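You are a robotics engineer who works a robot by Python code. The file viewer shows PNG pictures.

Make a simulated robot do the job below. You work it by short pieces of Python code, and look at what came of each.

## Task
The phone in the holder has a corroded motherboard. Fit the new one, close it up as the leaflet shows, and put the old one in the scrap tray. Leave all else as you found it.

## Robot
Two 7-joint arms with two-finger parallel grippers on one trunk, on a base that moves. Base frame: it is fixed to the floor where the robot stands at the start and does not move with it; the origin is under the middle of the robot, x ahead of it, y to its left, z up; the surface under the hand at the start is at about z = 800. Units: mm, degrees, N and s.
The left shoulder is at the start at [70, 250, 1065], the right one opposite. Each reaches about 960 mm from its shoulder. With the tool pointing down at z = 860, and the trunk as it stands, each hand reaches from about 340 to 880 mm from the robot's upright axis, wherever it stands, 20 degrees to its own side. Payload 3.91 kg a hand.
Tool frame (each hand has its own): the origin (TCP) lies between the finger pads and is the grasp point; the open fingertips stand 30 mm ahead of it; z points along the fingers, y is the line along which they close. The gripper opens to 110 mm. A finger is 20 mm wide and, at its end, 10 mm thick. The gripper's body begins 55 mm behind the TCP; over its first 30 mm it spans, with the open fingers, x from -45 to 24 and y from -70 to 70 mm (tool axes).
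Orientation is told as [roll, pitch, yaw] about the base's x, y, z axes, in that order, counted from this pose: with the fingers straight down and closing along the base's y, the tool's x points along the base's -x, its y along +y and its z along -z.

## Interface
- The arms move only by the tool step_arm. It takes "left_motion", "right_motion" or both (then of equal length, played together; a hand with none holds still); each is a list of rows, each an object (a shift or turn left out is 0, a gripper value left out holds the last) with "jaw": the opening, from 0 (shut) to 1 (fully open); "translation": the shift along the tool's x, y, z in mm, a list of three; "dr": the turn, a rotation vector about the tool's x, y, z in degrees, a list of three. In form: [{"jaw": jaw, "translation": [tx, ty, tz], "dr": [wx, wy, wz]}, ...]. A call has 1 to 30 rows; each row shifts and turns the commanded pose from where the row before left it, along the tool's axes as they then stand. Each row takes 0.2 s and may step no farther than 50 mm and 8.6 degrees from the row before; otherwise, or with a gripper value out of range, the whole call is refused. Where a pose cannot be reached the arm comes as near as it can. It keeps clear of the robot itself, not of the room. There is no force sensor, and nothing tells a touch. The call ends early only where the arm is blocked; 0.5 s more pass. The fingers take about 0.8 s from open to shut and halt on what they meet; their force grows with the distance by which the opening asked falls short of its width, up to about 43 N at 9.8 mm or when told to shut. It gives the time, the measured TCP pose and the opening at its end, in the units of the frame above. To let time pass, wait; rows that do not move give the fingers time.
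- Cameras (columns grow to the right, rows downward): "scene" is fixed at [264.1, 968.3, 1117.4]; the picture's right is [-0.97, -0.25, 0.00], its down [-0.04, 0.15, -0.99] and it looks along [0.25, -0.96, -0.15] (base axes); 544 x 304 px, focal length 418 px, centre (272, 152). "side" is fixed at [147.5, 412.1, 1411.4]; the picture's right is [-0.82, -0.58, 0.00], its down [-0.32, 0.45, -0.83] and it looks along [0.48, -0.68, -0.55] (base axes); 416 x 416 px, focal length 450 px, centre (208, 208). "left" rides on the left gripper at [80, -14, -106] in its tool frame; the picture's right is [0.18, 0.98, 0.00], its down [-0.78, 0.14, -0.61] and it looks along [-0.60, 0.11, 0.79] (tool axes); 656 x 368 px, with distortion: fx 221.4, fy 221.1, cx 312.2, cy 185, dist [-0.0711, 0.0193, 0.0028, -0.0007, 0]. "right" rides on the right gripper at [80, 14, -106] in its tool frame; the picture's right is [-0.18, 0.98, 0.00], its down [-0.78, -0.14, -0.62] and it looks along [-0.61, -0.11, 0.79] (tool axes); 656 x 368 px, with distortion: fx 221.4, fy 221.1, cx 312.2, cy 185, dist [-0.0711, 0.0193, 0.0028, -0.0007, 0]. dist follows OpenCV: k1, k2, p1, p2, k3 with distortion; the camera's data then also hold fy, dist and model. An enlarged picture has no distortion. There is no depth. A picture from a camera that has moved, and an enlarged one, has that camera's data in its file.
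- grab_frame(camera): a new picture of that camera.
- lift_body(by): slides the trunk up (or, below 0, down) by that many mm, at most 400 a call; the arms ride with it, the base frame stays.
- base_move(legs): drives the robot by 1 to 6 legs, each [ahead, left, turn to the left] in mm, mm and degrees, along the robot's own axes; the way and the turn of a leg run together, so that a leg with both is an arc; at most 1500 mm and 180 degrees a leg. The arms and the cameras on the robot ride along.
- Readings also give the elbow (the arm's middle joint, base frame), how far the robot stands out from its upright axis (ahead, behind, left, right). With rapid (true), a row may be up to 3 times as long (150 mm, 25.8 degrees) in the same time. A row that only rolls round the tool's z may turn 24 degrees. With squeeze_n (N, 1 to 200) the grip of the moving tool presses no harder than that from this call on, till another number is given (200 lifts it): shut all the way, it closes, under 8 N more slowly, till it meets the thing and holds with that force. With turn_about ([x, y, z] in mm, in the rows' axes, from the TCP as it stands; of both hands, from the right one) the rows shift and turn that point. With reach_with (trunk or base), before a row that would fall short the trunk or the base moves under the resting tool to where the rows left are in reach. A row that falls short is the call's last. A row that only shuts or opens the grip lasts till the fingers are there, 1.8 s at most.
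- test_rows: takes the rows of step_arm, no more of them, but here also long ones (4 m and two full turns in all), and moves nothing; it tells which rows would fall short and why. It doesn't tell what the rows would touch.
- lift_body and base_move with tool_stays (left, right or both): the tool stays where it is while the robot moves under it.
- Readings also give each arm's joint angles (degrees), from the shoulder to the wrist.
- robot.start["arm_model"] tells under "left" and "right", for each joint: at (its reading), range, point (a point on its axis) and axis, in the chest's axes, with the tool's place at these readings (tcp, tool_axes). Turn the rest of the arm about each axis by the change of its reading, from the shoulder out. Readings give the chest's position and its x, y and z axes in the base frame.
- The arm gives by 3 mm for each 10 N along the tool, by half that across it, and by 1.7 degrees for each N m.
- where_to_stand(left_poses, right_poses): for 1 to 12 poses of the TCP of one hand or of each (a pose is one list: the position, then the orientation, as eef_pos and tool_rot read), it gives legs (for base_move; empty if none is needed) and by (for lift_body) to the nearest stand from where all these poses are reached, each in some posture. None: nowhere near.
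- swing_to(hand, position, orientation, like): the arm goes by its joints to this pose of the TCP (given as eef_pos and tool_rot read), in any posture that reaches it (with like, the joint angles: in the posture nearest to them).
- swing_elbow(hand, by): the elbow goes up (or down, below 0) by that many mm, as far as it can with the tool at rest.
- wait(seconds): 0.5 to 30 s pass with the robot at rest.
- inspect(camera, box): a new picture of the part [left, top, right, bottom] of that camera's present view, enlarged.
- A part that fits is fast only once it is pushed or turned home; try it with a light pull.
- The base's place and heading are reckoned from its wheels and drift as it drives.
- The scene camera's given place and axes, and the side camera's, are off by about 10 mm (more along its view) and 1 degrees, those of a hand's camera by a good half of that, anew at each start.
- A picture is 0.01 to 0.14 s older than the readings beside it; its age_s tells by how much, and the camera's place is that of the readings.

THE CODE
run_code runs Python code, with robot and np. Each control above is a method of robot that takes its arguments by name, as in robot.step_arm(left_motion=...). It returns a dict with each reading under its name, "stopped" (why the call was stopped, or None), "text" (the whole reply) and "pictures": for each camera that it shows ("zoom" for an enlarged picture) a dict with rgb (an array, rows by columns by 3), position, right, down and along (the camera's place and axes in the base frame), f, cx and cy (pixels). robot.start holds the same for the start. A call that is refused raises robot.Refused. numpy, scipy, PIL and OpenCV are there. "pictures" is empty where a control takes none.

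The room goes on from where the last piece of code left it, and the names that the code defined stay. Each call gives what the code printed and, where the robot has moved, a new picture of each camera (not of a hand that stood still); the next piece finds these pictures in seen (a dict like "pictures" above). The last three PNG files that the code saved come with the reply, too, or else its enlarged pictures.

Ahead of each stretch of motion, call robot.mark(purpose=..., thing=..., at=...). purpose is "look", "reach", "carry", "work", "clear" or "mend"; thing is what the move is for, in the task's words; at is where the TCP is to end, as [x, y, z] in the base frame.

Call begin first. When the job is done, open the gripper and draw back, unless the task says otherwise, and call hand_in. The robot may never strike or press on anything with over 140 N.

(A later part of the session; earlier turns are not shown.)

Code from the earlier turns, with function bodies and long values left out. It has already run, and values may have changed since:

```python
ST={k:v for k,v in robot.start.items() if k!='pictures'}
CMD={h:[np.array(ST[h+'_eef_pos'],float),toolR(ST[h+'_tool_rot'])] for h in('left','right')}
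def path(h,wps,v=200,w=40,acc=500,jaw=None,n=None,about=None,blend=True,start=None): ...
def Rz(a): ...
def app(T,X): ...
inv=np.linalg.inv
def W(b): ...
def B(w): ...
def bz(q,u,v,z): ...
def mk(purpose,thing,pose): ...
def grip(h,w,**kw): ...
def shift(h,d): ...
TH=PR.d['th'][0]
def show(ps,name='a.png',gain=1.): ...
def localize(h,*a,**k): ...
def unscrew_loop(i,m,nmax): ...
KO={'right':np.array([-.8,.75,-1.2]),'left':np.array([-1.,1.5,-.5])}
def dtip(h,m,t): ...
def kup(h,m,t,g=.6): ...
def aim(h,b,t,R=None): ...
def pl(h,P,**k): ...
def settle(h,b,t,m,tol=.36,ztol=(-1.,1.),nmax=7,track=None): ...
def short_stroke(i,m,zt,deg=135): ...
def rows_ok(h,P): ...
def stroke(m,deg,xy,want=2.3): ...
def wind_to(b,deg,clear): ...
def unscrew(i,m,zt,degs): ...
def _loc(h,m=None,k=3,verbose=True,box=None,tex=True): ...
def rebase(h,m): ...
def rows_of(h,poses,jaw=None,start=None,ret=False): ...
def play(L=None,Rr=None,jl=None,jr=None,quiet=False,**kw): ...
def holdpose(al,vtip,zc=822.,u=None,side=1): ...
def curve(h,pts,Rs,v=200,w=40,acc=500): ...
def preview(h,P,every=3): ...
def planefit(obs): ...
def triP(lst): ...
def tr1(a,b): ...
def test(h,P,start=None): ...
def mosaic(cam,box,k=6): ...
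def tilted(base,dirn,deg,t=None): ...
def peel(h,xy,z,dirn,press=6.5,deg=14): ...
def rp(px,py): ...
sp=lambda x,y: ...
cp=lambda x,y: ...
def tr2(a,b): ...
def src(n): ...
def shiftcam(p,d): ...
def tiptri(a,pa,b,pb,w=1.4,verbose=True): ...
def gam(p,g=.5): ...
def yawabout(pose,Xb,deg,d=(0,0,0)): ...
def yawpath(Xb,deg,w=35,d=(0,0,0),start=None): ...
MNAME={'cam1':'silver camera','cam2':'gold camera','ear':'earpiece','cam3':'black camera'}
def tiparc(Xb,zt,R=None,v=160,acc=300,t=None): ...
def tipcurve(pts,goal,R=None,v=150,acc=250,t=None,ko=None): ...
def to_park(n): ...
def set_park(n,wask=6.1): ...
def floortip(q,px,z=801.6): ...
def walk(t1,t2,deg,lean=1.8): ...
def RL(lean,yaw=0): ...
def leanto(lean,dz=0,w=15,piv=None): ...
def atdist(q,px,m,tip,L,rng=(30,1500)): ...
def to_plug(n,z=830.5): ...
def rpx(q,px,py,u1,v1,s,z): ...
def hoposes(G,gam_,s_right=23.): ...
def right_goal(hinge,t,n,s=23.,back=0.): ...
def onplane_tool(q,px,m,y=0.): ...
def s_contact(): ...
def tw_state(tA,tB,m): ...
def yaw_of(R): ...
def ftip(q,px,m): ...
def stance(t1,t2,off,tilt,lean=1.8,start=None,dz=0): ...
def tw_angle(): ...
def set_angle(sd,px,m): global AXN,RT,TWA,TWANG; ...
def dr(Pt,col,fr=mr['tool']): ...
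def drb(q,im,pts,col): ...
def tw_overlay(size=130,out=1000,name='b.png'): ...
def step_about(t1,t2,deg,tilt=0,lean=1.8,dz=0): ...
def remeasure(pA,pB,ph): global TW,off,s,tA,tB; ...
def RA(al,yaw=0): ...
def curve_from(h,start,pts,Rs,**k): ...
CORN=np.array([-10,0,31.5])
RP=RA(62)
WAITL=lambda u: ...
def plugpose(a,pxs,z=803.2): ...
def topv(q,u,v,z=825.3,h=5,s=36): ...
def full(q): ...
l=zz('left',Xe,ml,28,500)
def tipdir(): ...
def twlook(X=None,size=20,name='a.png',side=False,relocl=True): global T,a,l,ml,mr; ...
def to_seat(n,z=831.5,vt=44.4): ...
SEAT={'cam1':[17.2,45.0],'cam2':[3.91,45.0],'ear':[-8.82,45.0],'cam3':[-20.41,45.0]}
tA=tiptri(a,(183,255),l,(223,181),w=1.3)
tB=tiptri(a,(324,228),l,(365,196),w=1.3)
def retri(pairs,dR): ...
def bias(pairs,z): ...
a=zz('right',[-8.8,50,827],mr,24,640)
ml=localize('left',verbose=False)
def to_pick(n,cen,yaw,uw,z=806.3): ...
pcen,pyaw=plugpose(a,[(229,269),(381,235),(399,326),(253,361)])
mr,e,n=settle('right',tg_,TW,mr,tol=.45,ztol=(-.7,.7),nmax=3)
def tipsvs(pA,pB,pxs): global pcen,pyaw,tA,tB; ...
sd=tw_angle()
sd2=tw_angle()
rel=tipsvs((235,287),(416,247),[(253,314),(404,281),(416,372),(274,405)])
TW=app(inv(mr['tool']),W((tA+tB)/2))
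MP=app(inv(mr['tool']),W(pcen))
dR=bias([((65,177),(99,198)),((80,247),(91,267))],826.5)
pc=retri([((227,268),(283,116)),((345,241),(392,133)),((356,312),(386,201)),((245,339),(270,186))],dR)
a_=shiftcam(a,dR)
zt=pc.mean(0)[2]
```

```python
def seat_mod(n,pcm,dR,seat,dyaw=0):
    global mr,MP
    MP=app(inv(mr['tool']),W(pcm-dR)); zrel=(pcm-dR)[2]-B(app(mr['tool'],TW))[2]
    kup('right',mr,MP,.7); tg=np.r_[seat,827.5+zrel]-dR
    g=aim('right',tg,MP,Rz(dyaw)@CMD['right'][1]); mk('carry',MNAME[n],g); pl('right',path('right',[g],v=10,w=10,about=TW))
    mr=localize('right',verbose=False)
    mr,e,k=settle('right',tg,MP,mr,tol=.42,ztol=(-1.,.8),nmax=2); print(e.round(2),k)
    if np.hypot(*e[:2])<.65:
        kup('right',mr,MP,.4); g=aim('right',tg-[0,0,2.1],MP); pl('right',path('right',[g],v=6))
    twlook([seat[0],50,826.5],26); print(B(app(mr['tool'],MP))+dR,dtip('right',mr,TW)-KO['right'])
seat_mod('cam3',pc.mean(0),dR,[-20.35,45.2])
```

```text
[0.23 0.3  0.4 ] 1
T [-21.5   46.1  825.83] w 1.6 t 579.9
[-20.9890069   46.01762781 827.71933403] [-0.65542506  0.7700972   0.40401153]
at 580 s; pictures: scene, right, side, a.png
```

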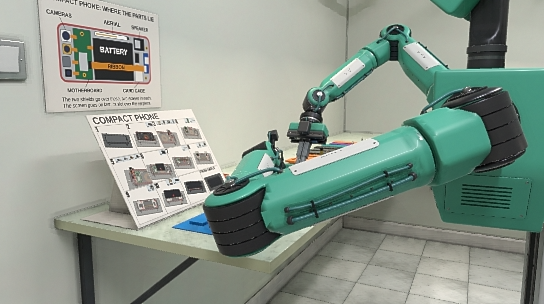

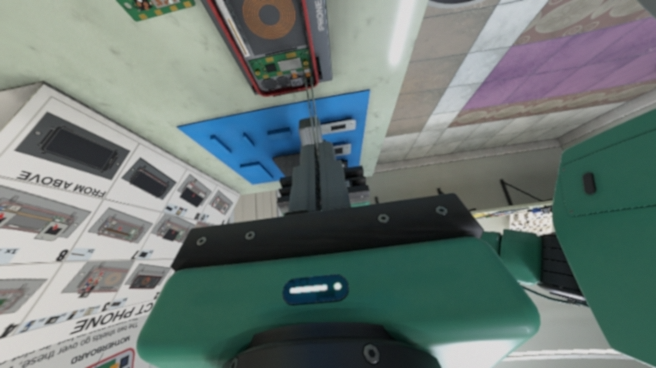

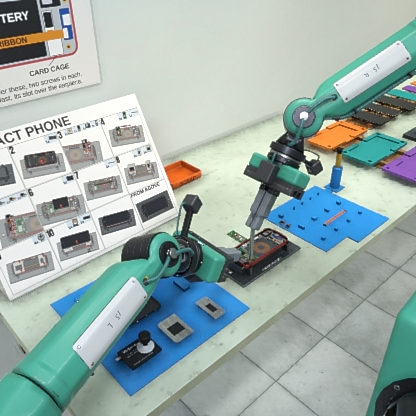

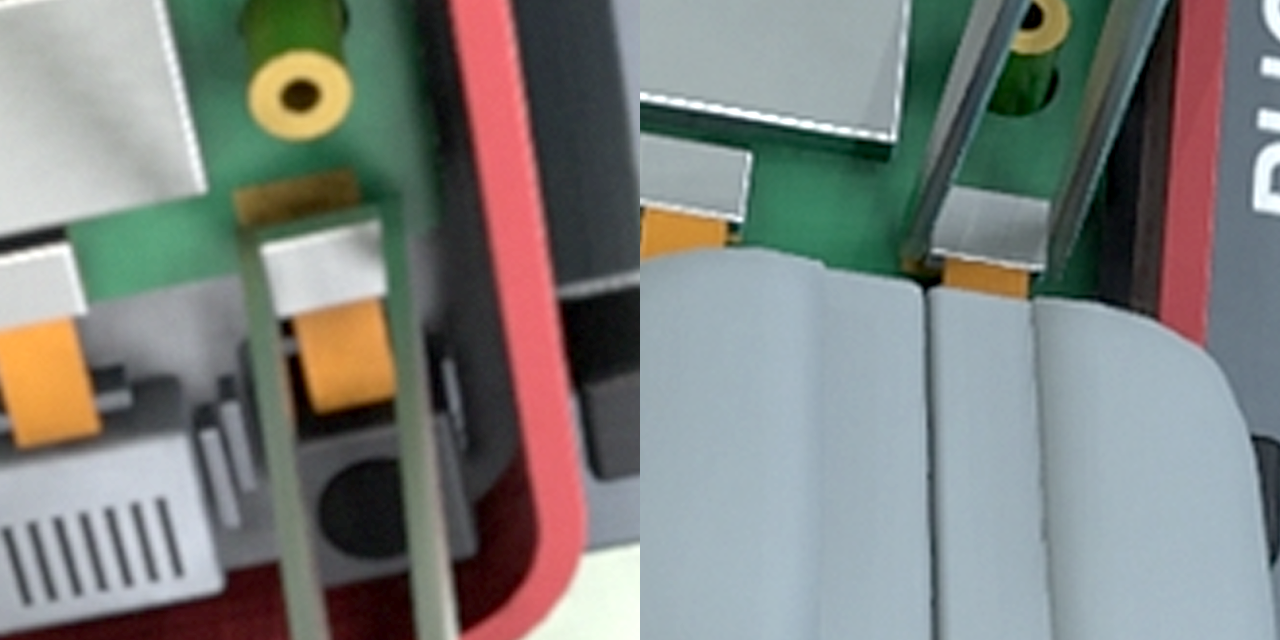

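```python
twlook([-20.35,50,826.5],26)
print(B(app(mr['tool'],MP))+dR, KO, ST['right_width'])
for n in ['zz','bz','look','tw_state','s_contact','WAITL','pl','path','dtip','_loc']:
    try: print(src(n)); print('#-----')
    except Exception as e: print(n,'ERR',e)
```

```text
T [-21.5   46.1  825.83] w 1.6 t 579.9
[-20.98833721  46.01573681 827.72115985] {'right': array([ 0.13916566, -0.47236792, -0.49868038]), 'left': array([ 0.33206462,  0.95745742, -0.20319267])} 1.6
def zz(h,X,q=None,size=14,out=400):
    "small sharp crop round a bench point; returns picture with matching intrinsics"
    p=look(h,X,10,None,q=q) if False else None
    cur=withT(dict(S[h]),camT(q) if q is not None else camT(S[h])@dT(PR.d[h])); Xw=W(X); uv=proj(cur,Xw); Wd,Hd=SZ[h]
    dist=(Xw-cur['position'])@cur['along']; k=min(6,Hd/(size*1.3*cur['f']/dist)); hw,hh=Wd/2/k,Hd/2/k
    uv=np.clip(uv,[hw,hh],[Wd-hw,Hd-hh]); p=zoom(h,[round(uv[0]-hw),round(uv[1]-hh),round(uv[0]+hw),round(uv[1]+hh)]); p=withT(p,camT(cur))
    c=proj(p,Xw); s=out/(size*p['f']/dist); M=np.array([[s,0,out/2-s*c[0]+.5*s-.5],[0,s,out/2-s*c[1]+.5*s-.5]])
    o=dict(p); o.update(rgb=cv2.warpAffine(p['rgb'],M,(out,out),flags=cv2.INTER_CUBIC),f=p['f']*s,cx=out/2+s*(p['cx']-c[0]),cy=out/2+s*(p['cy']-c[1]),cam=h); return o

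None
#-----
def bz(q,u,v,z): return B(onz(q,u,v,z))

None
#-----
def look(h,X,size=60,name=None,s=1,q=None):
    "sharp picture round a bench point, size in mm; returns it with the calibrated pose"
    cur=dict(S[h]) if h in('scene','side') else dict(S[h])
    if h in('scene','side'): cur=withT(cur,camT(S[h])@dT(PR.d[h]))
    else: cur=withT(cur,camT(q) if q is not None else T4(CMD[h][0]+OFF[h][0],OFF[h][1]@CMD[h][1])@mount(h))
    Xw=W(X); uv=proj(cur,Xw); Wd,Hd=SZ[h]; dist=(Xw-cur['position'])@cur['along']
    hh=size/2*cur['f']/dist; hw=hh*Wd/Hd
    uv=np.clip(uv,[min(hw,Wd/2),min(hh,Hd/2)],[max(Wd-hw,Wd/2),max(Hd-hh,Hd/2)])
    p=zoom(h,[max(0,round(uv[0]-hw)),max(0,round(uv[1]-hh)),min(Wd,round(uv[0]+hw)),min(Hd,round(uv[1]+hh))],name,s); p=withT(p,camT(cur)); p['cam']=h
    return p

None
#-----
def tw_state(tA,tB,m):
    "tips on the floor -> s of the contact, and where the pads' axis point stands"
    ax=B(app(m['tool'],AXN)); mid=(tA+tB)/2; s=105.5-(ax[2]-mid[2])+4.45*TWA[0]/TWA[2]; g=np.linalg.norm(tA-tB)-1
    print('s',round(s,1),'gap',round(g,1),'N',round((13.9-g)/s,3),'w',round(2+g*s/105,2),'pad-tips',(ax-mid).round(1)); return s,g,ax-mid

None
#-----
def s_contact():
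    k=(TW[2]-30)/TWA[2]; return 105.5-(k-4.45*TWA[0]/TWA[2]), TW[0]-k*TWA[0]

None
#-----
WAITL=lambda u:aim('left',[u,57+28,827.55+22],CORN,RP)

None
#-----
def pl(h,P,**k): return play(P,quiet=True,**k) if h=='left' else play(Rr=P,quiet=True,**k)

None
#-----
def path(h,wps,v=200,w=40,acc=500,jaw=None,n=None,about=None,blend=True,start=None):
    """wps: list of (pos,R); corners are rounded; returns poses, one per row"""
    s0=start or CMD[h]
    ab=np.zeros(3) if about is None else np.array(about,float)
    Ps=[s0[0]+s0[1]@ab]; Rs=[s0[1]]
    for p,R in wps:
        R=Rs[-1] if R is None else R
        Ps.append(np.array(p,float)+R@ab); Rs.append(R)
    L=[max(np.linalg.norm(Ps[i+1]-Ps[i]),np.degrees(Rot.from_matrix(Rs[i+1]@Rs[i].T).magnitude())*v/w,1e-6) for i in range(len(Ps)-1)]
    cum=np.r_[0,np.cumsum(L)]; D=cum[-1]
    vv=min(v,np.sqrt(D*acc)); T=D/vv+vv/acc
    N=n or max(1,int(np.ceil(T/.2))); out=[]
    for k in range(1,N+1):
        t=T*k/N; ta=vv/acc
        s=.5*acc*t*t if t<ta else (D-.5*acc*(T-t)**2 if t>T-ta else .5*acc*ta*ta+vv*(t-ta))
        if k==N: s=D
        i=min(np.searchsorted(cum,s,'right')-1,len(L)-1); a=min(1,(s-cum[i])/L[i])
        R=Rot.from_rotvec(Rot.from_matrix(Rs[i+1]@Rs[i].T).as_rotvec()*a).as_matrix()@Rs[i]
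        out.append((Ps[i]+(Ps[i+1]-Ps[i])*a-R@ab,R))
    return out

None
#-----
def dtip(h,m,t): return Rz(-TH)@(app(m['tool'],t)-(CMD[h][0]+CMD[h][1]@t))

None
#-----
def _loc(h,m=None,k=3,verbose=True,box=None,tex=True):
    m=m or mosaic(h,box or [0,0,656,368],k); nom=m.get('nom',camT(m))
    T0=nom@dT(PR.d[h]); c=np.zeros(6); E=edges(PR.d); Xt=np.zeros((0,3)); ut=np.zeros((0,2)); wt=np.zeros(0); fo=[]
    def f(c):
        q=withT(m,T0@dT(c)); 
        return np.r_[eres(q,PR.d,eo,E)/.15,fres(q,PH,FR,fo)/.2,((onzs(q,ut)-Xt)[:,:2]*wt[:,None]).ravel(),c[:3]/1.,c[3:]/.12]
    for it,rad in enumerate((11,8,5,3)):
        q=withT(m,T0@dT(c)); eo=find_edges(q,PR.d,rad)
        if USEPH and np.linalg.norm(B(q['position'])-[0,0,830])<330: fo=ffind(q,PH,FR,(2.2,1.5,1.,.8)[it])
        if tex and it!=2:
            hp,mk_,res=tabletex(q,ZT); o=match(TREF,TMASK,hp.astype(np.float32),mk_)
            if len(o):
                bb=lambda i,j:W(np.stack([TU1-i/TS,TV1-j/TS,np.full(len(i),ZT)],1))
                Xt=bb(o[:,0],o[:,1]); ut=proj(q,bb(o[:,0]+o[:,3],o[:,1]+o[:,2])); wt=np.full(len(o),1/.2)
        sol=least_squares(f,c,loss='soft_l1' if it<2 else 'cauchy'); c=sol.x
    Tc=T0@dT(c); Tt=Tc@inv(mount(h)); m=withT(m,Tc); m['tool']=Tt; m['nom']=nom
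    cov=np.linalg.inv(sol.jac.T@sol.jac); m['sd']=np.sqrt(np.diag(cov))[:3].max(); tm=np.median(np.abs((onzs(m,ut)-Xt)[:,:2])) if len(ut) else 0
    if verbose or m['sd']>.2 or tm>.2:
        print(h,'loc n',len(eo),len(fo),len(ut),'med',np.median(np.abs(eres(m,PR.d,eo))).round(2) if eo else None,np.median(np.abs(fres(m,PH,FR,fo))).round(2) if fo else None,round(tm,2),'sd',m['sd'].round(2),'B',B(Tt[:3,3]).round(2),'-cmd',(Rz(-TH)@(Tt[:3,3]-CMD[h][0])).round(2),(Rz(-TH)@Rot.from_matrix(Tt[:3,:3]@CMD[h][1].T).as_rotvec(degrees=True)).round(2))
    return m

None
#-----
at 580 s; pictures: a.png
```

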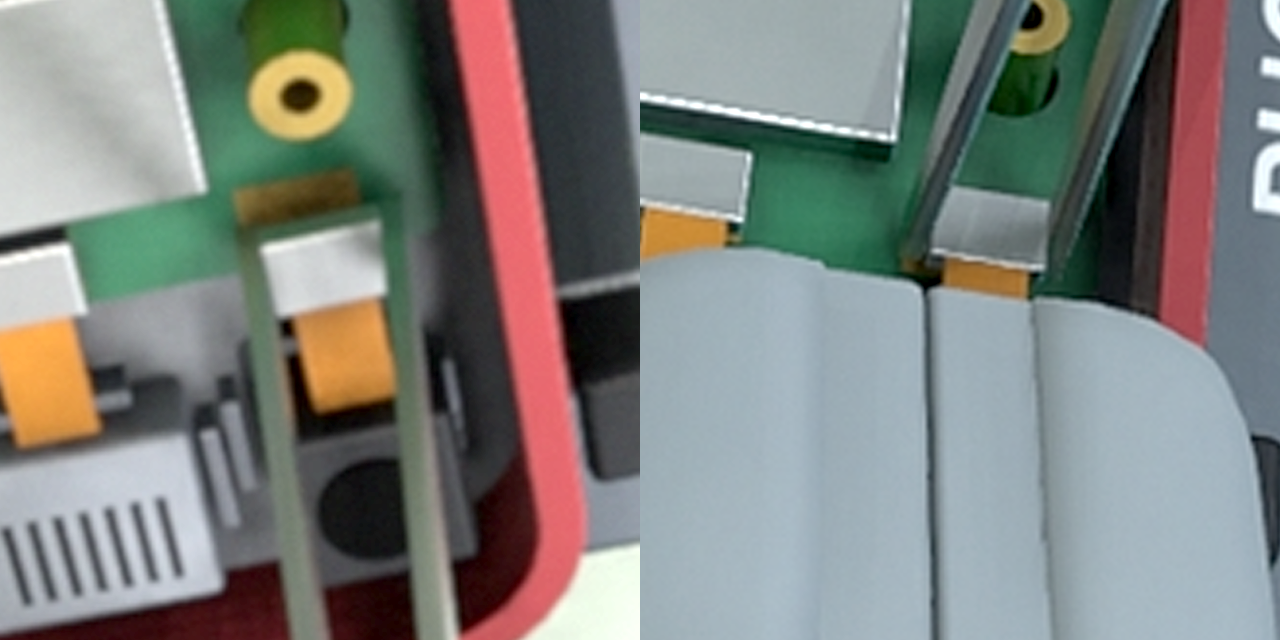

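```python
pairs=[((257,242),(305,186)),((378,220),(410,200)),((388,294),(403,268)),((268,314),(290,255))]
c=retri(pairs,dR); print(c.round(2), c.mean(0).round(2))
for p in [(235,189),(354,169),(358,205),(240,226)]: print(bz(a,*p,825.4).round(2)+dR)
print(B(a['position']),B(l['position']),B(mr['tool'][:3,3]),tipdir())
print(CMD['right'][0], B(CMD['right'][0]+CMD['right'][1]@TW))
```

```text
[[-18.79  44.34 827.46]
 [-23.4   44.28 827.6 ]
 [-23.27  47.74 827.81]
 [-18.51  47.82 827.54]] [-20.99  46.04 827.6 ]
[-17.92754141  43.50272781 825.42      ]
[-22.68754141  43.71272781 825.42      ]
[-22.56754141  45.44272781 825.42      ]
[-17.79754141  45.29272781 825.42      ]
[ -31.16870574 -106.26643568  985.97898162] [   3.4631593   163.32183356 1000.5325829 ] [-21.46227978  30.38328213 936.24165108] [0.01 0.04]
[ 477.55106427 -220.82701145  936.19430642] [-20.98226941  45.80040678 825.92415322]
at 580 s; pictures: none, as the robot has not moved
```

```python
tg=np.array([-20.3,45.25,828.0])-dR
g=shift('right',[.7,-.8,.4]); mk('carry',MNAME['cam3'] if 'cam3' in MNAME else 'camera module',g)
pl('right',[g]); twlook([-20.35,50,826.5],26); print(B(app(mr['tool'],MP))+dR, MNAME, SEAT)
```

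```text
T [-20.31  45.17 826.9 ] w 1.6 t 580.6
[-19.7995591   45.09032863 828.78543045] {'cam1': 'silver camera', 'cam2': 'gold camera', 'ear': 'earpiece', 'cam3': 'black camera'} {'cam1': [17.2, 45.0], 'cam2': [3.91, 45.0], 'ear': [-8.82, 45.0], 'cam3': [-20.41, 45.0]}
at 581 s; pictures: scene, side, a.png
```

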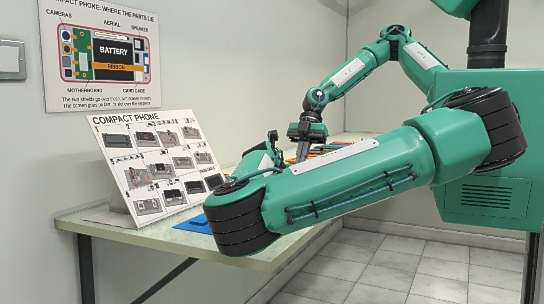

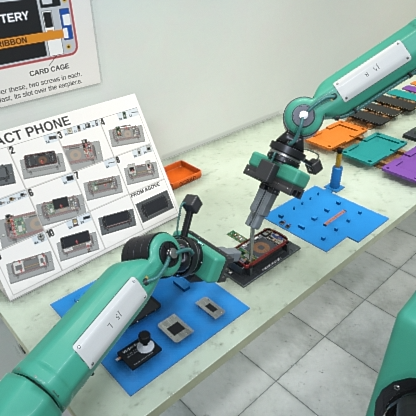

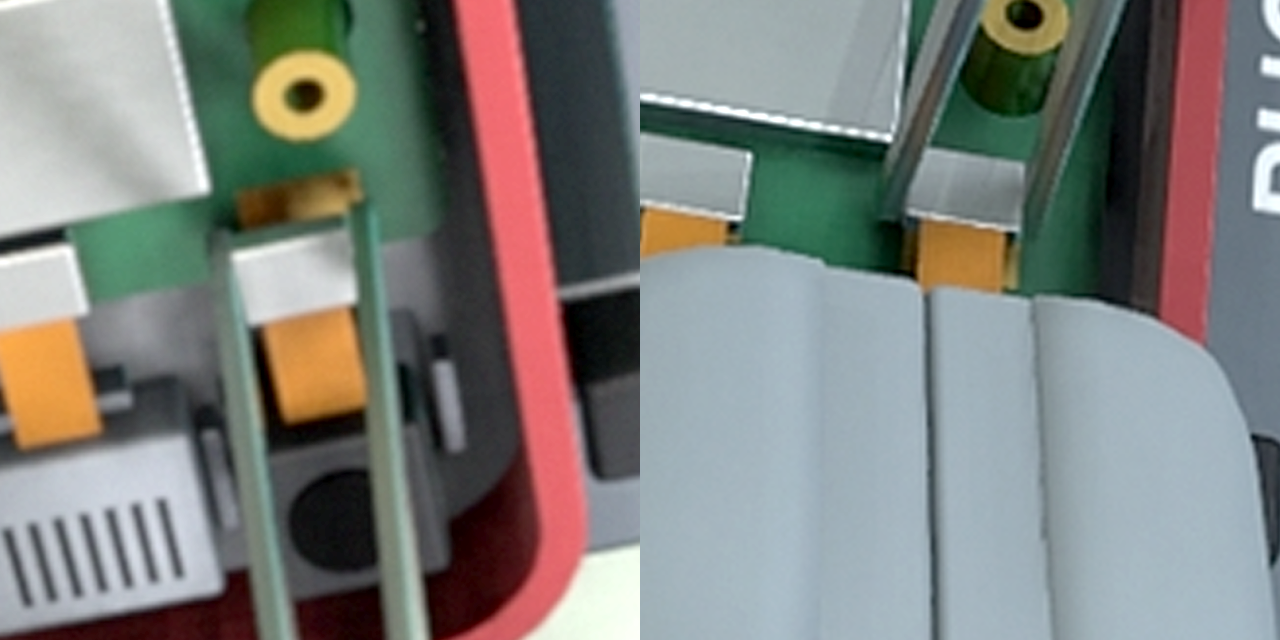

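```python
kup('right',mr,MP,.5); print(KO['right'])
g=aim('right',np.array([-20.3,45.25,826.9])-dR,MP); print(Rz(-TH)@(g[0]-CMD['right'][0]))
mk('carry',MNAME['cam3'],g); pl('right',path('right',[g],v=6)); twlook([-20.35,50,826.5],26); print(B(app(mr['tool'],MP))+dR,dtip('right',mr,TW))
```

```text
[ 0.0544682 -0.149899   0.0216778]
[-0.58525053  0.48113634 -1.36512725]
T [-21.01  44.55 825.45] w 1.6 t 581.4
[-20.50094594  44.47014154 827.34229474] [-0.12440168 -0.93153113  0.47724473]
at 581 s; pictures: scene, side, a.png
```

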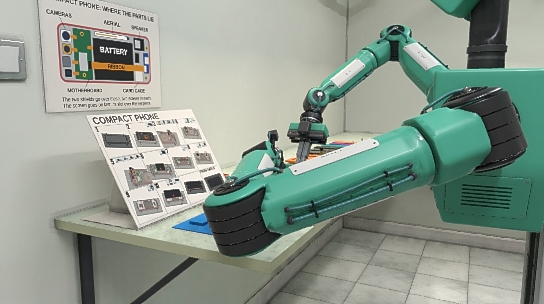

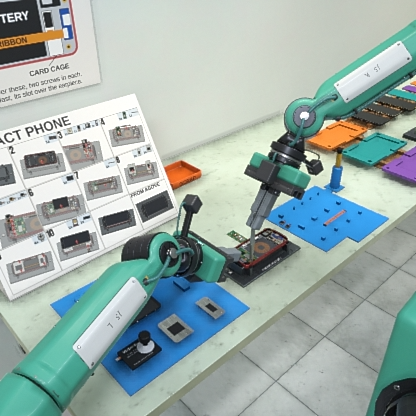

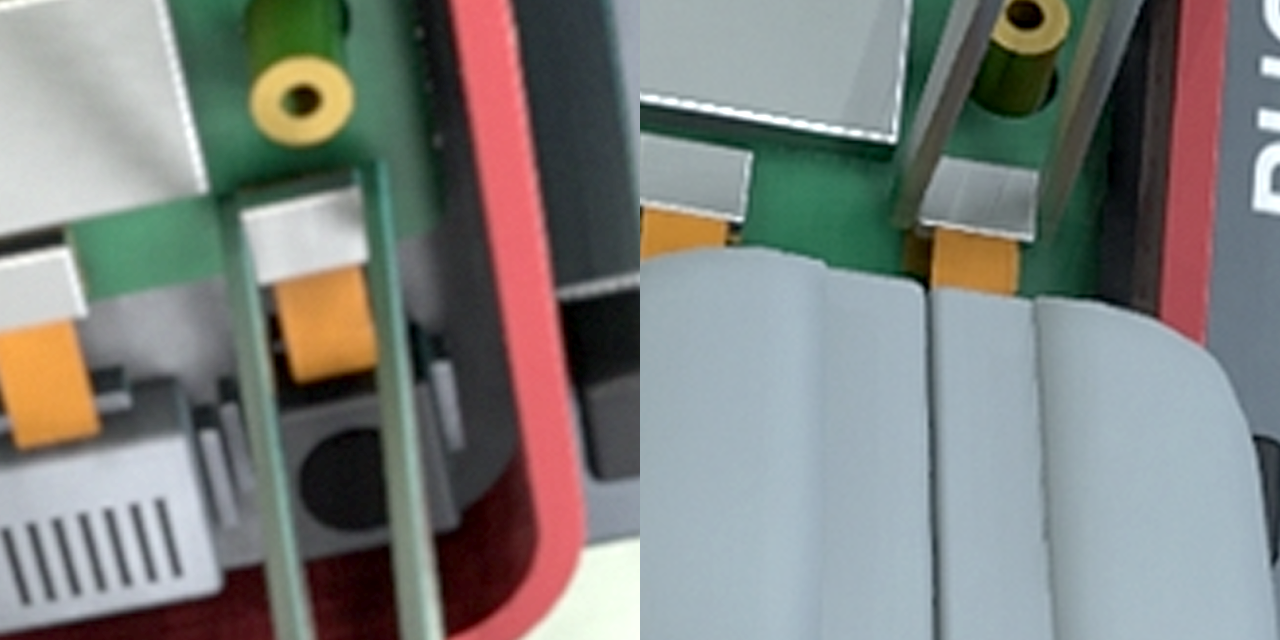

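```python
pairs=[((240,209),(293,155)),((360,187),(399,168)),((370,262),(393,240)),((250,283),(280,228))]
c=retri(pairs,dR); print(c.round(2), c.mean(0).round(2))
print('bias',bias([((303,100),(384,13))],829.4))
# ear plug for reference
print([bz(l,*p,826.5).round(2) for p in [(111,153),(104,219)]],[ (bz(a,*p,826.5)+dR).round(2) for p in [(70,246),(85,317)]])
print([ (bz(a,*p,828.9)+dR).round(2) for p in [(355,480)]])
```

```text
[[-18.3   42.77 827.21]
 [-22.89  42.67 827.39]
 [-22.8   46.27 827.5 ]
 [-18.04  46.4  827.22]] [-20.51  44.53 827.33]
bias [0.17 0.02 0.  ]
bias [0.17479032 0.01882651 0.        ]
[array([-11.13,  43.71, 826.52]), array([-11.14,  46.93, 826.52])] [array([-11.12,  43.52, 826.52]), array([-10.97,  47.1 , 826.52])]
[array([-20.43,  55.77, 828.93])]
at 581 s; pictures: none, as the robot has not moved
```

```python
g=shift('right',[.12,.5,.1]); mk('carry',MNAME['cam3'],g); pl('right',[g]); twlook([-20.35,50,826.5],26); print(B(app(mr['tool'],MP))+dR,dtip('right',mr,TW))
```

```text
T [-20.72  44.68 825.58] w 1.6 t 581.7
[-20.21171109  44.6020034  827.47253085] [ 0.06116946 -1.32804829  0.48745577]
at 582 s; pictures: scene, side, a.png
```

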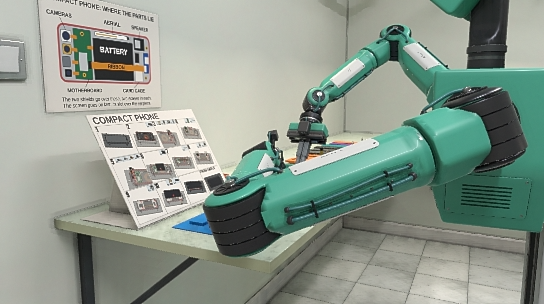

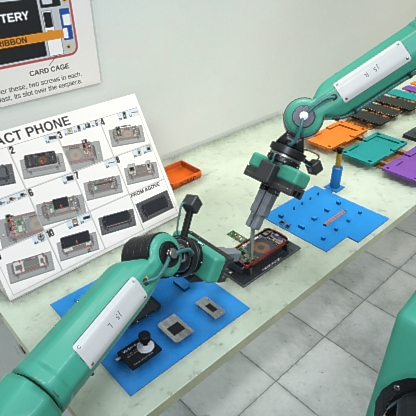

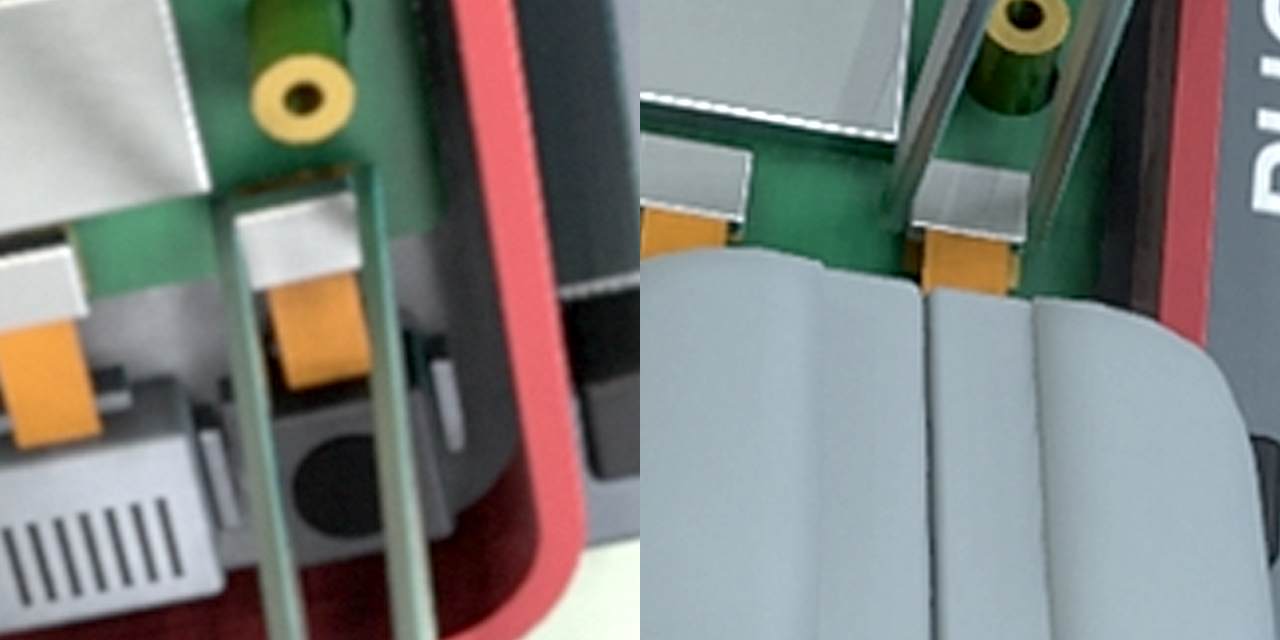

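```python
g=shift('right',[-.1,.25,.25]); mk('carry',MNAME['cam3'],g); pl('right',[g]); twlook([-20.35,50,826.5],26); print(B(app(mr['tool'],MP))+dR,dtip('right',mr,TW))
```

```text
T [-20.75  44.76 825.56] w 1.6 t 582.1
[-20.24561428  44.68271079 827.44629202] [ 0.12792096 -1.43746918  0.20768002]
at 582 s; pictures: scene, side, a.png
```

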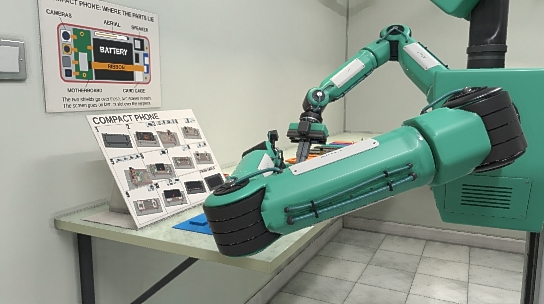

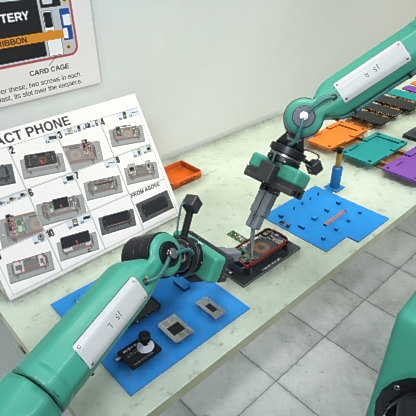

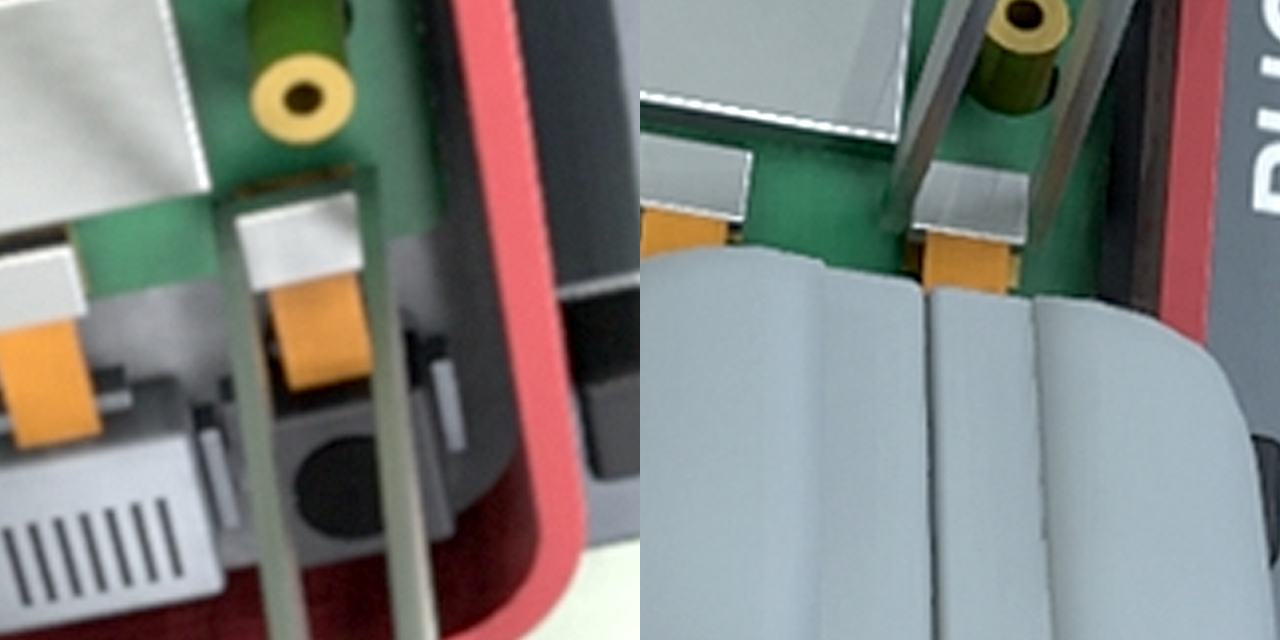

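```python
kup('left',ml,CORN,1.); print(KO['left'])
g1=aim('left',[-13,61,837],CORN,RP); g2=aim('left',[-13,58.3,831.5],CORN,RP)
P=curve('left',[g1[0],g2[0]],[(1,RP)],v=40,acc=80) if False else path('left',[g1,g2],v=40,acc=80)
mk('reach',MNAME['cam3'],g2); pl('left',P); twlook([-18,52,827.5],30); print(B(app(ml['tool'],CORN)),B(app(mr['tool'],MP))+dR)
```

```text
[-0.25602973  0.22484552  0.52144526]
T [-21.05  44.79 825.58] w 1.6 t 584.0
[-12.10407443  59.20017541 831.92447377] [-20.53827453  44.71281632 827.47004319]
at 584 s; pictures: scene, left, side, a.png
```

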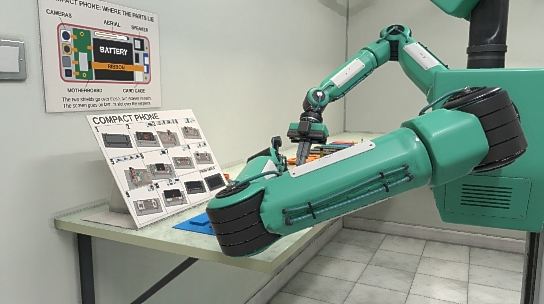

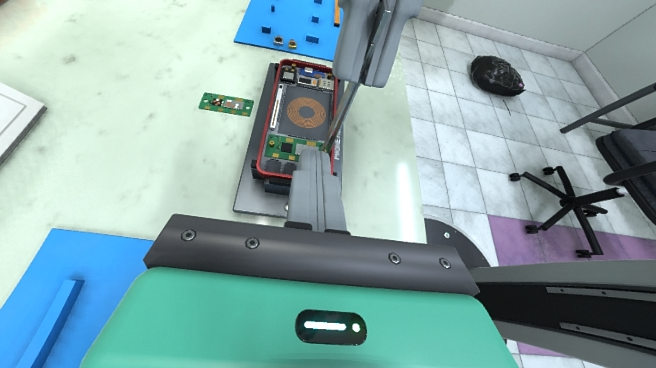

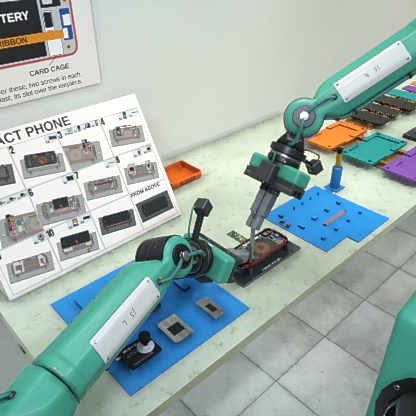

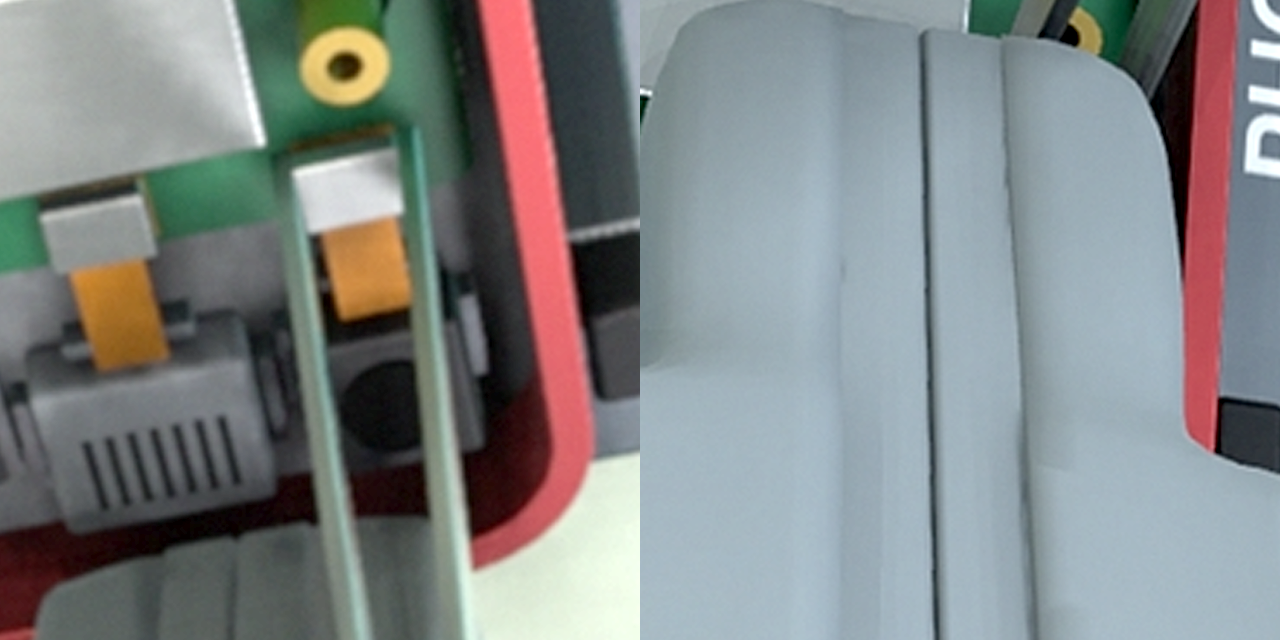

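```python
kup('left',ml,CORN,.8); print(KO['left'])
g1=aim('left',[-14,57.6,830],CORN,RP); g2=aim('left',[-14,57.3,826.7],CORN,RP)
mk('work',MNAME['cam3'],g2); pl('left',path('left',[g1,g2],v=8,acc=40)); twlook([-18,52,827.5],30); print(B(app(ml['tool'],CORN)),B(app(mr['tool'],MP))+dR)
```

```text
[0.44645843 0.94760769 0.86399832]
T [-21.07  44.78 825.52] w 1.6 t 585.2
[-13.71972052  57.52610767 827.94167907] [-20.55859089  44.70148621 827.40488912]
at 585 s; pictures: scene, left, side, a.png
```

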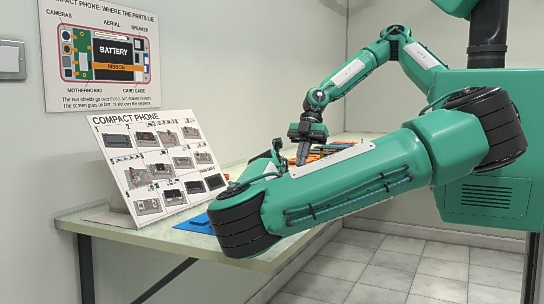

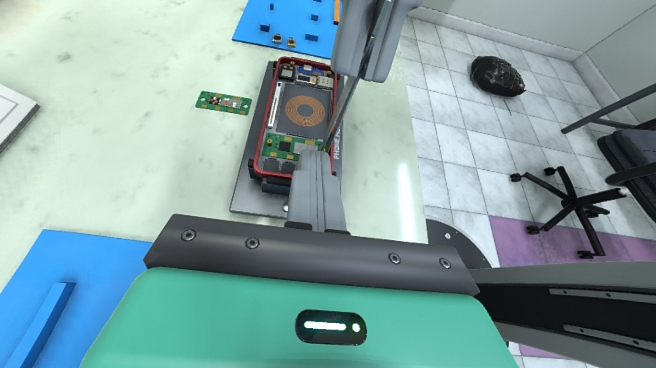

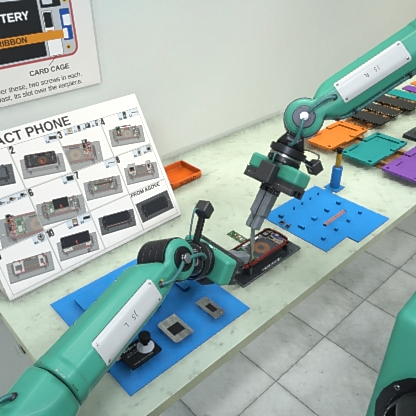

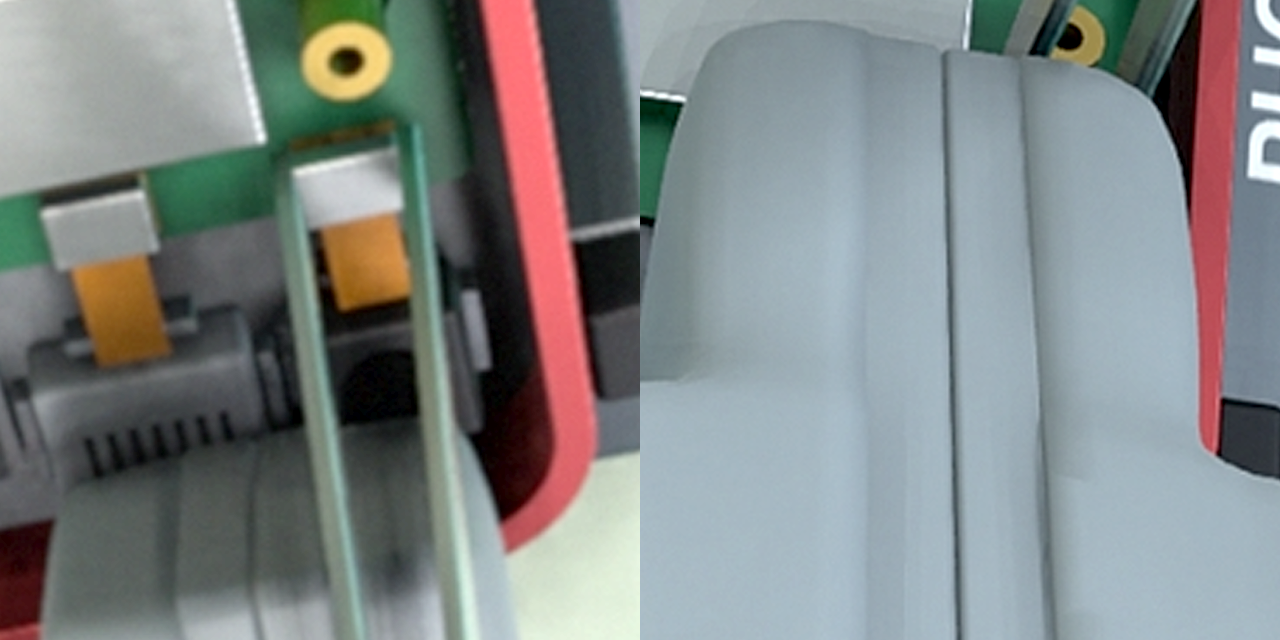

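```python
g=shift('right',[0,-.3,3.0]); mk('clear',MNAME['cam3'],g)
grip('right',0,squeeze_n=5,quiet=True); print(ST['right_width'])
pl('right',path('right',[g],v=5,acc=30)); twlook([-18,52,827.5],30,relocl=False); print(B(app(mr['tool'],MP))+dR)
```

```text
1.9
T [-20.69  45.55 827.04] w 2.0 t 586.6
[-20.18096691  45.47673522 828.92853606]
at 587 s; pictures: scene, side, a.png
```

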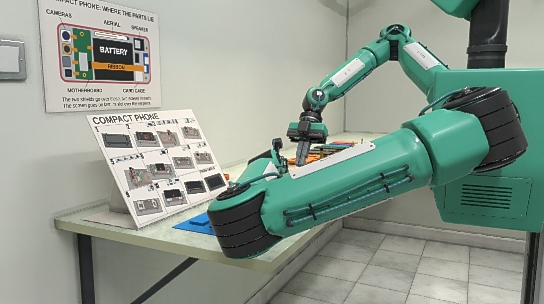

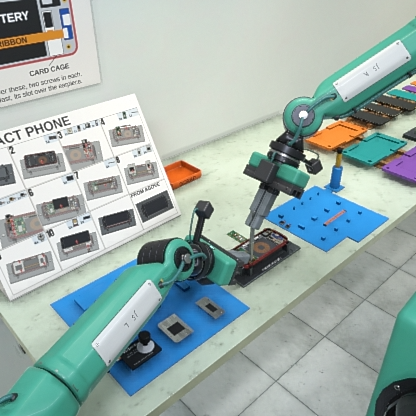

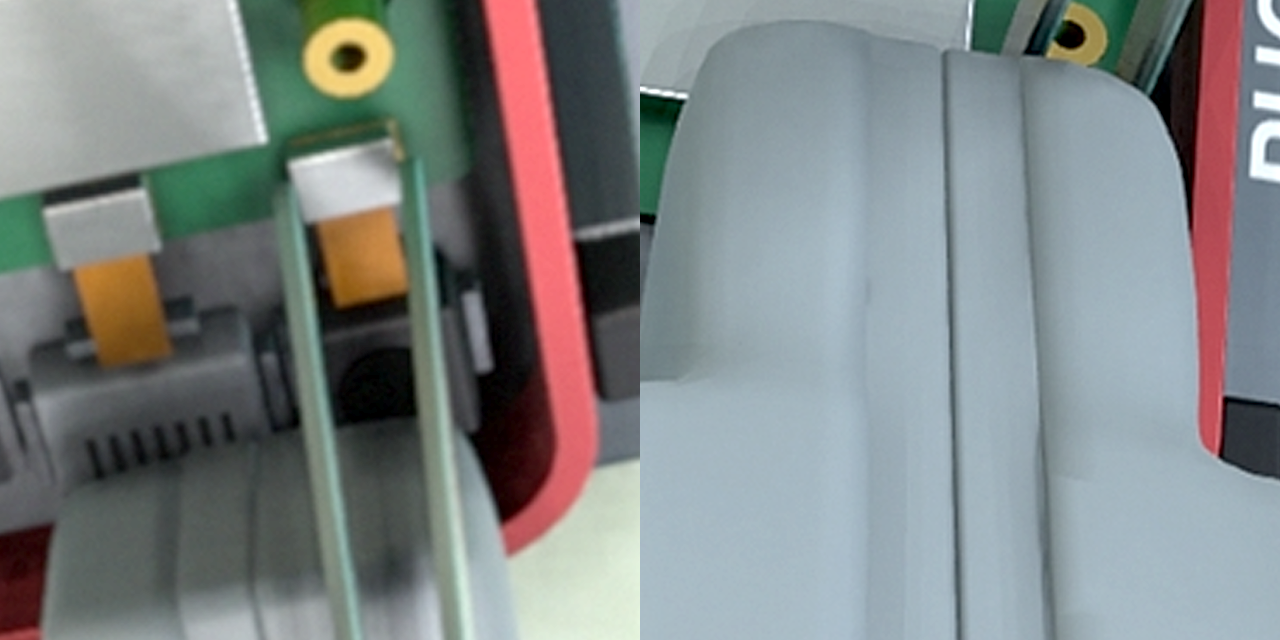

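```python
print([(bz(a,*p,826.5)).round(2) for p in [(289,160),(392,139),(400,203),(300,223)]],[(bz(a,*p,826.5)).round(2) for p in [(46,206),(148,187),(160,250),(58,270)]], dtip('right',mr,TW))
g=shift('right',[0,0,1.2]); mk('clear',MNAME['cam3'],g)
pl('right',path('right',[g],v=5,acc=30)); twlook([-18,52,827.5],30,relocl=False); print(dtip('right',mr,TW))
```

```text
[array([-18.12,  43.72, 826.52]), array([-22.85,  43.74, 826.52]), array([-22.66,  47.28, 826.52]), array([-17.99,  47.25, 826.52])] [array([ -6.92,  43.5 , 826.52]), array([-11.63,  43.61, 826.52]), array([-11.44,  47.16, 826.52]), array([ -6.63,  47.11, 826.52])] [ 0.18572814 -0.39181335 -1.3001527 ]
T [-20.39  44.54 828.98] w 1.7 t 587.3
[ 0.49246019 -1.41001311 -0.57807449]
at 587 s; pictures: scene, side, a.png
```

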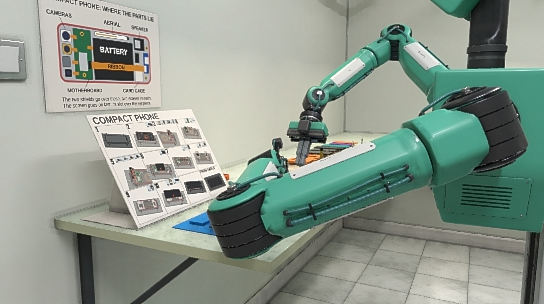

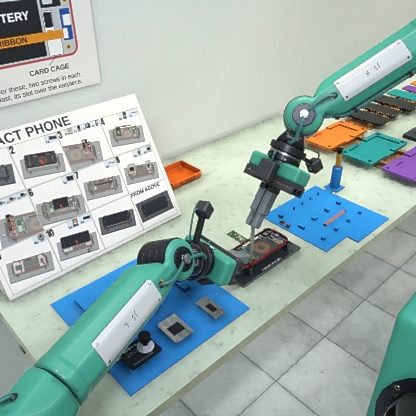

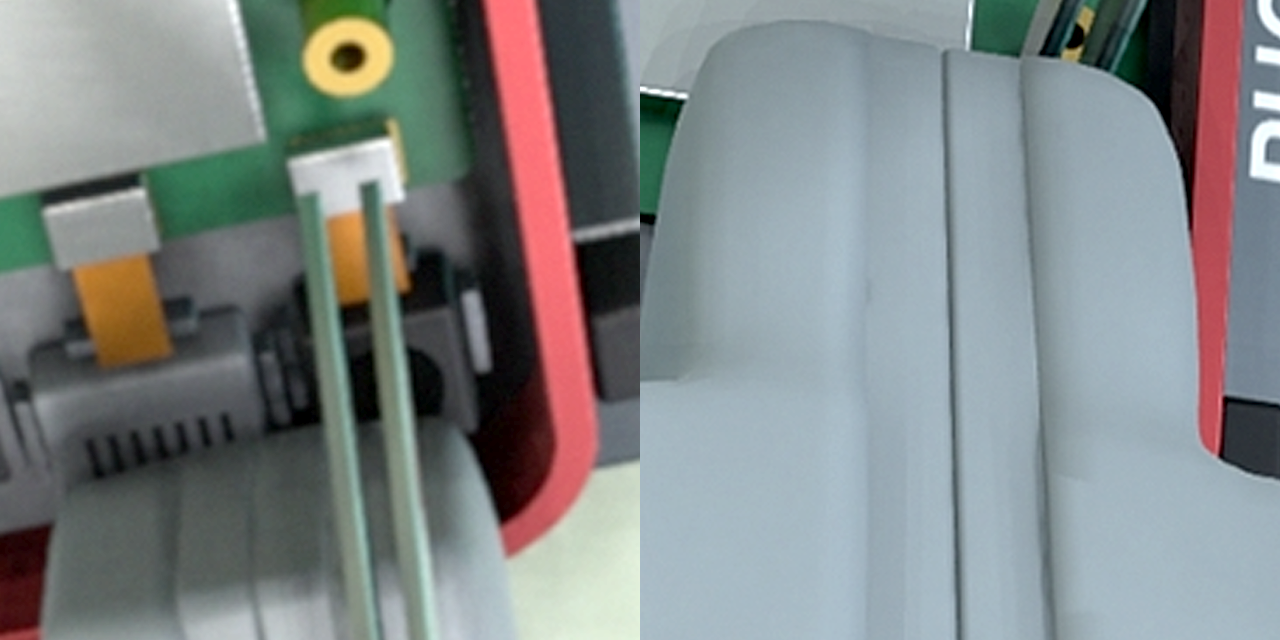

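```python
g=shift('right',[0,.5,-5.3]); mk('work',MNAME['cam3'],g)
pl('right',path('right',[g],v=6,acc=30)); twlook([-18,52,827.5],30,relocl=False); print(dtip('right',mr,TW))
```

```text
T [-20.5   46.   826.79] w 1.7 t 588.6
[ 0.38370839 -0.43790172  2.48803821]
at 589 s; pictures: scene, side, a.png
```

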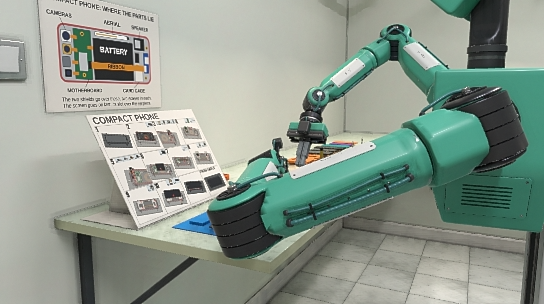

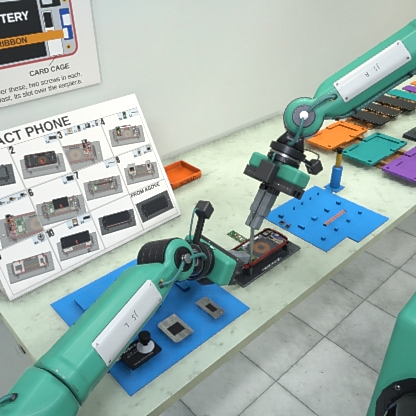

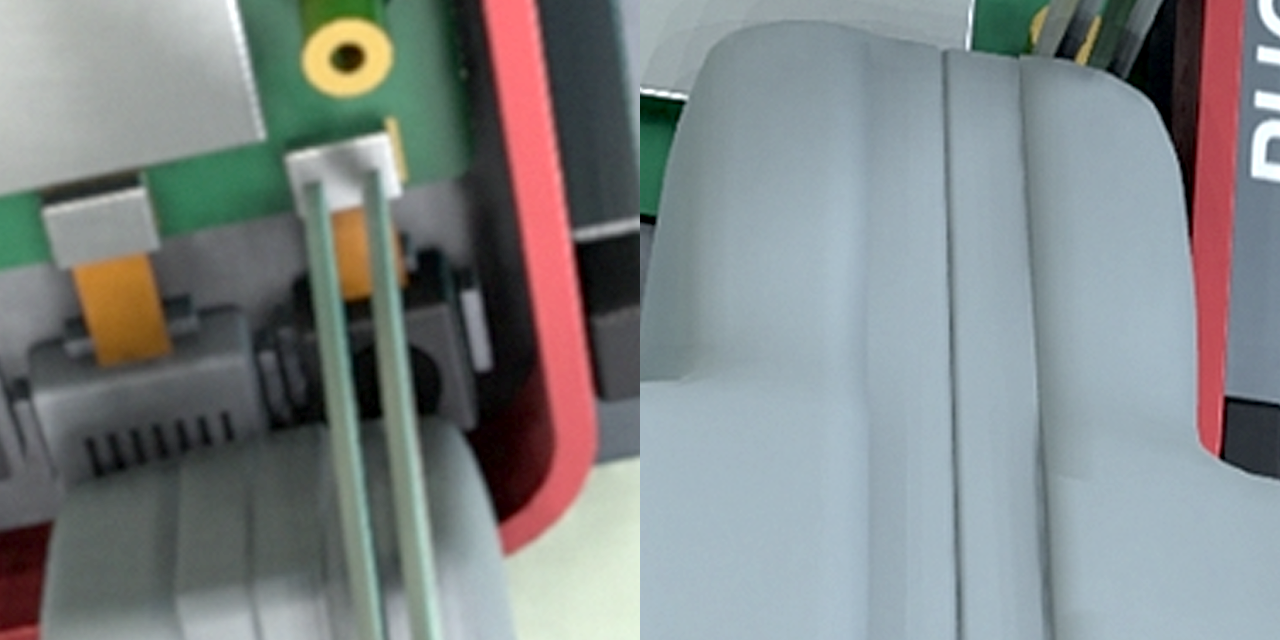

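```python
g=shift('right',[0,0,-1.0]); mk('work',MNAME['cam3'],g)
pl('right',[g,g,g],jr=0,squeeze_n=3); twlook([-18,52,827.5],30,relocl=False); print(dtip('right',mr,TW))
```

```text
T [-20.48  46.16 826.51] w 1.7 t 589.3
[ 0.40696861 -0.24592004  3.2132436 ]
at 589 s; pictures: scene, side, a.png
```

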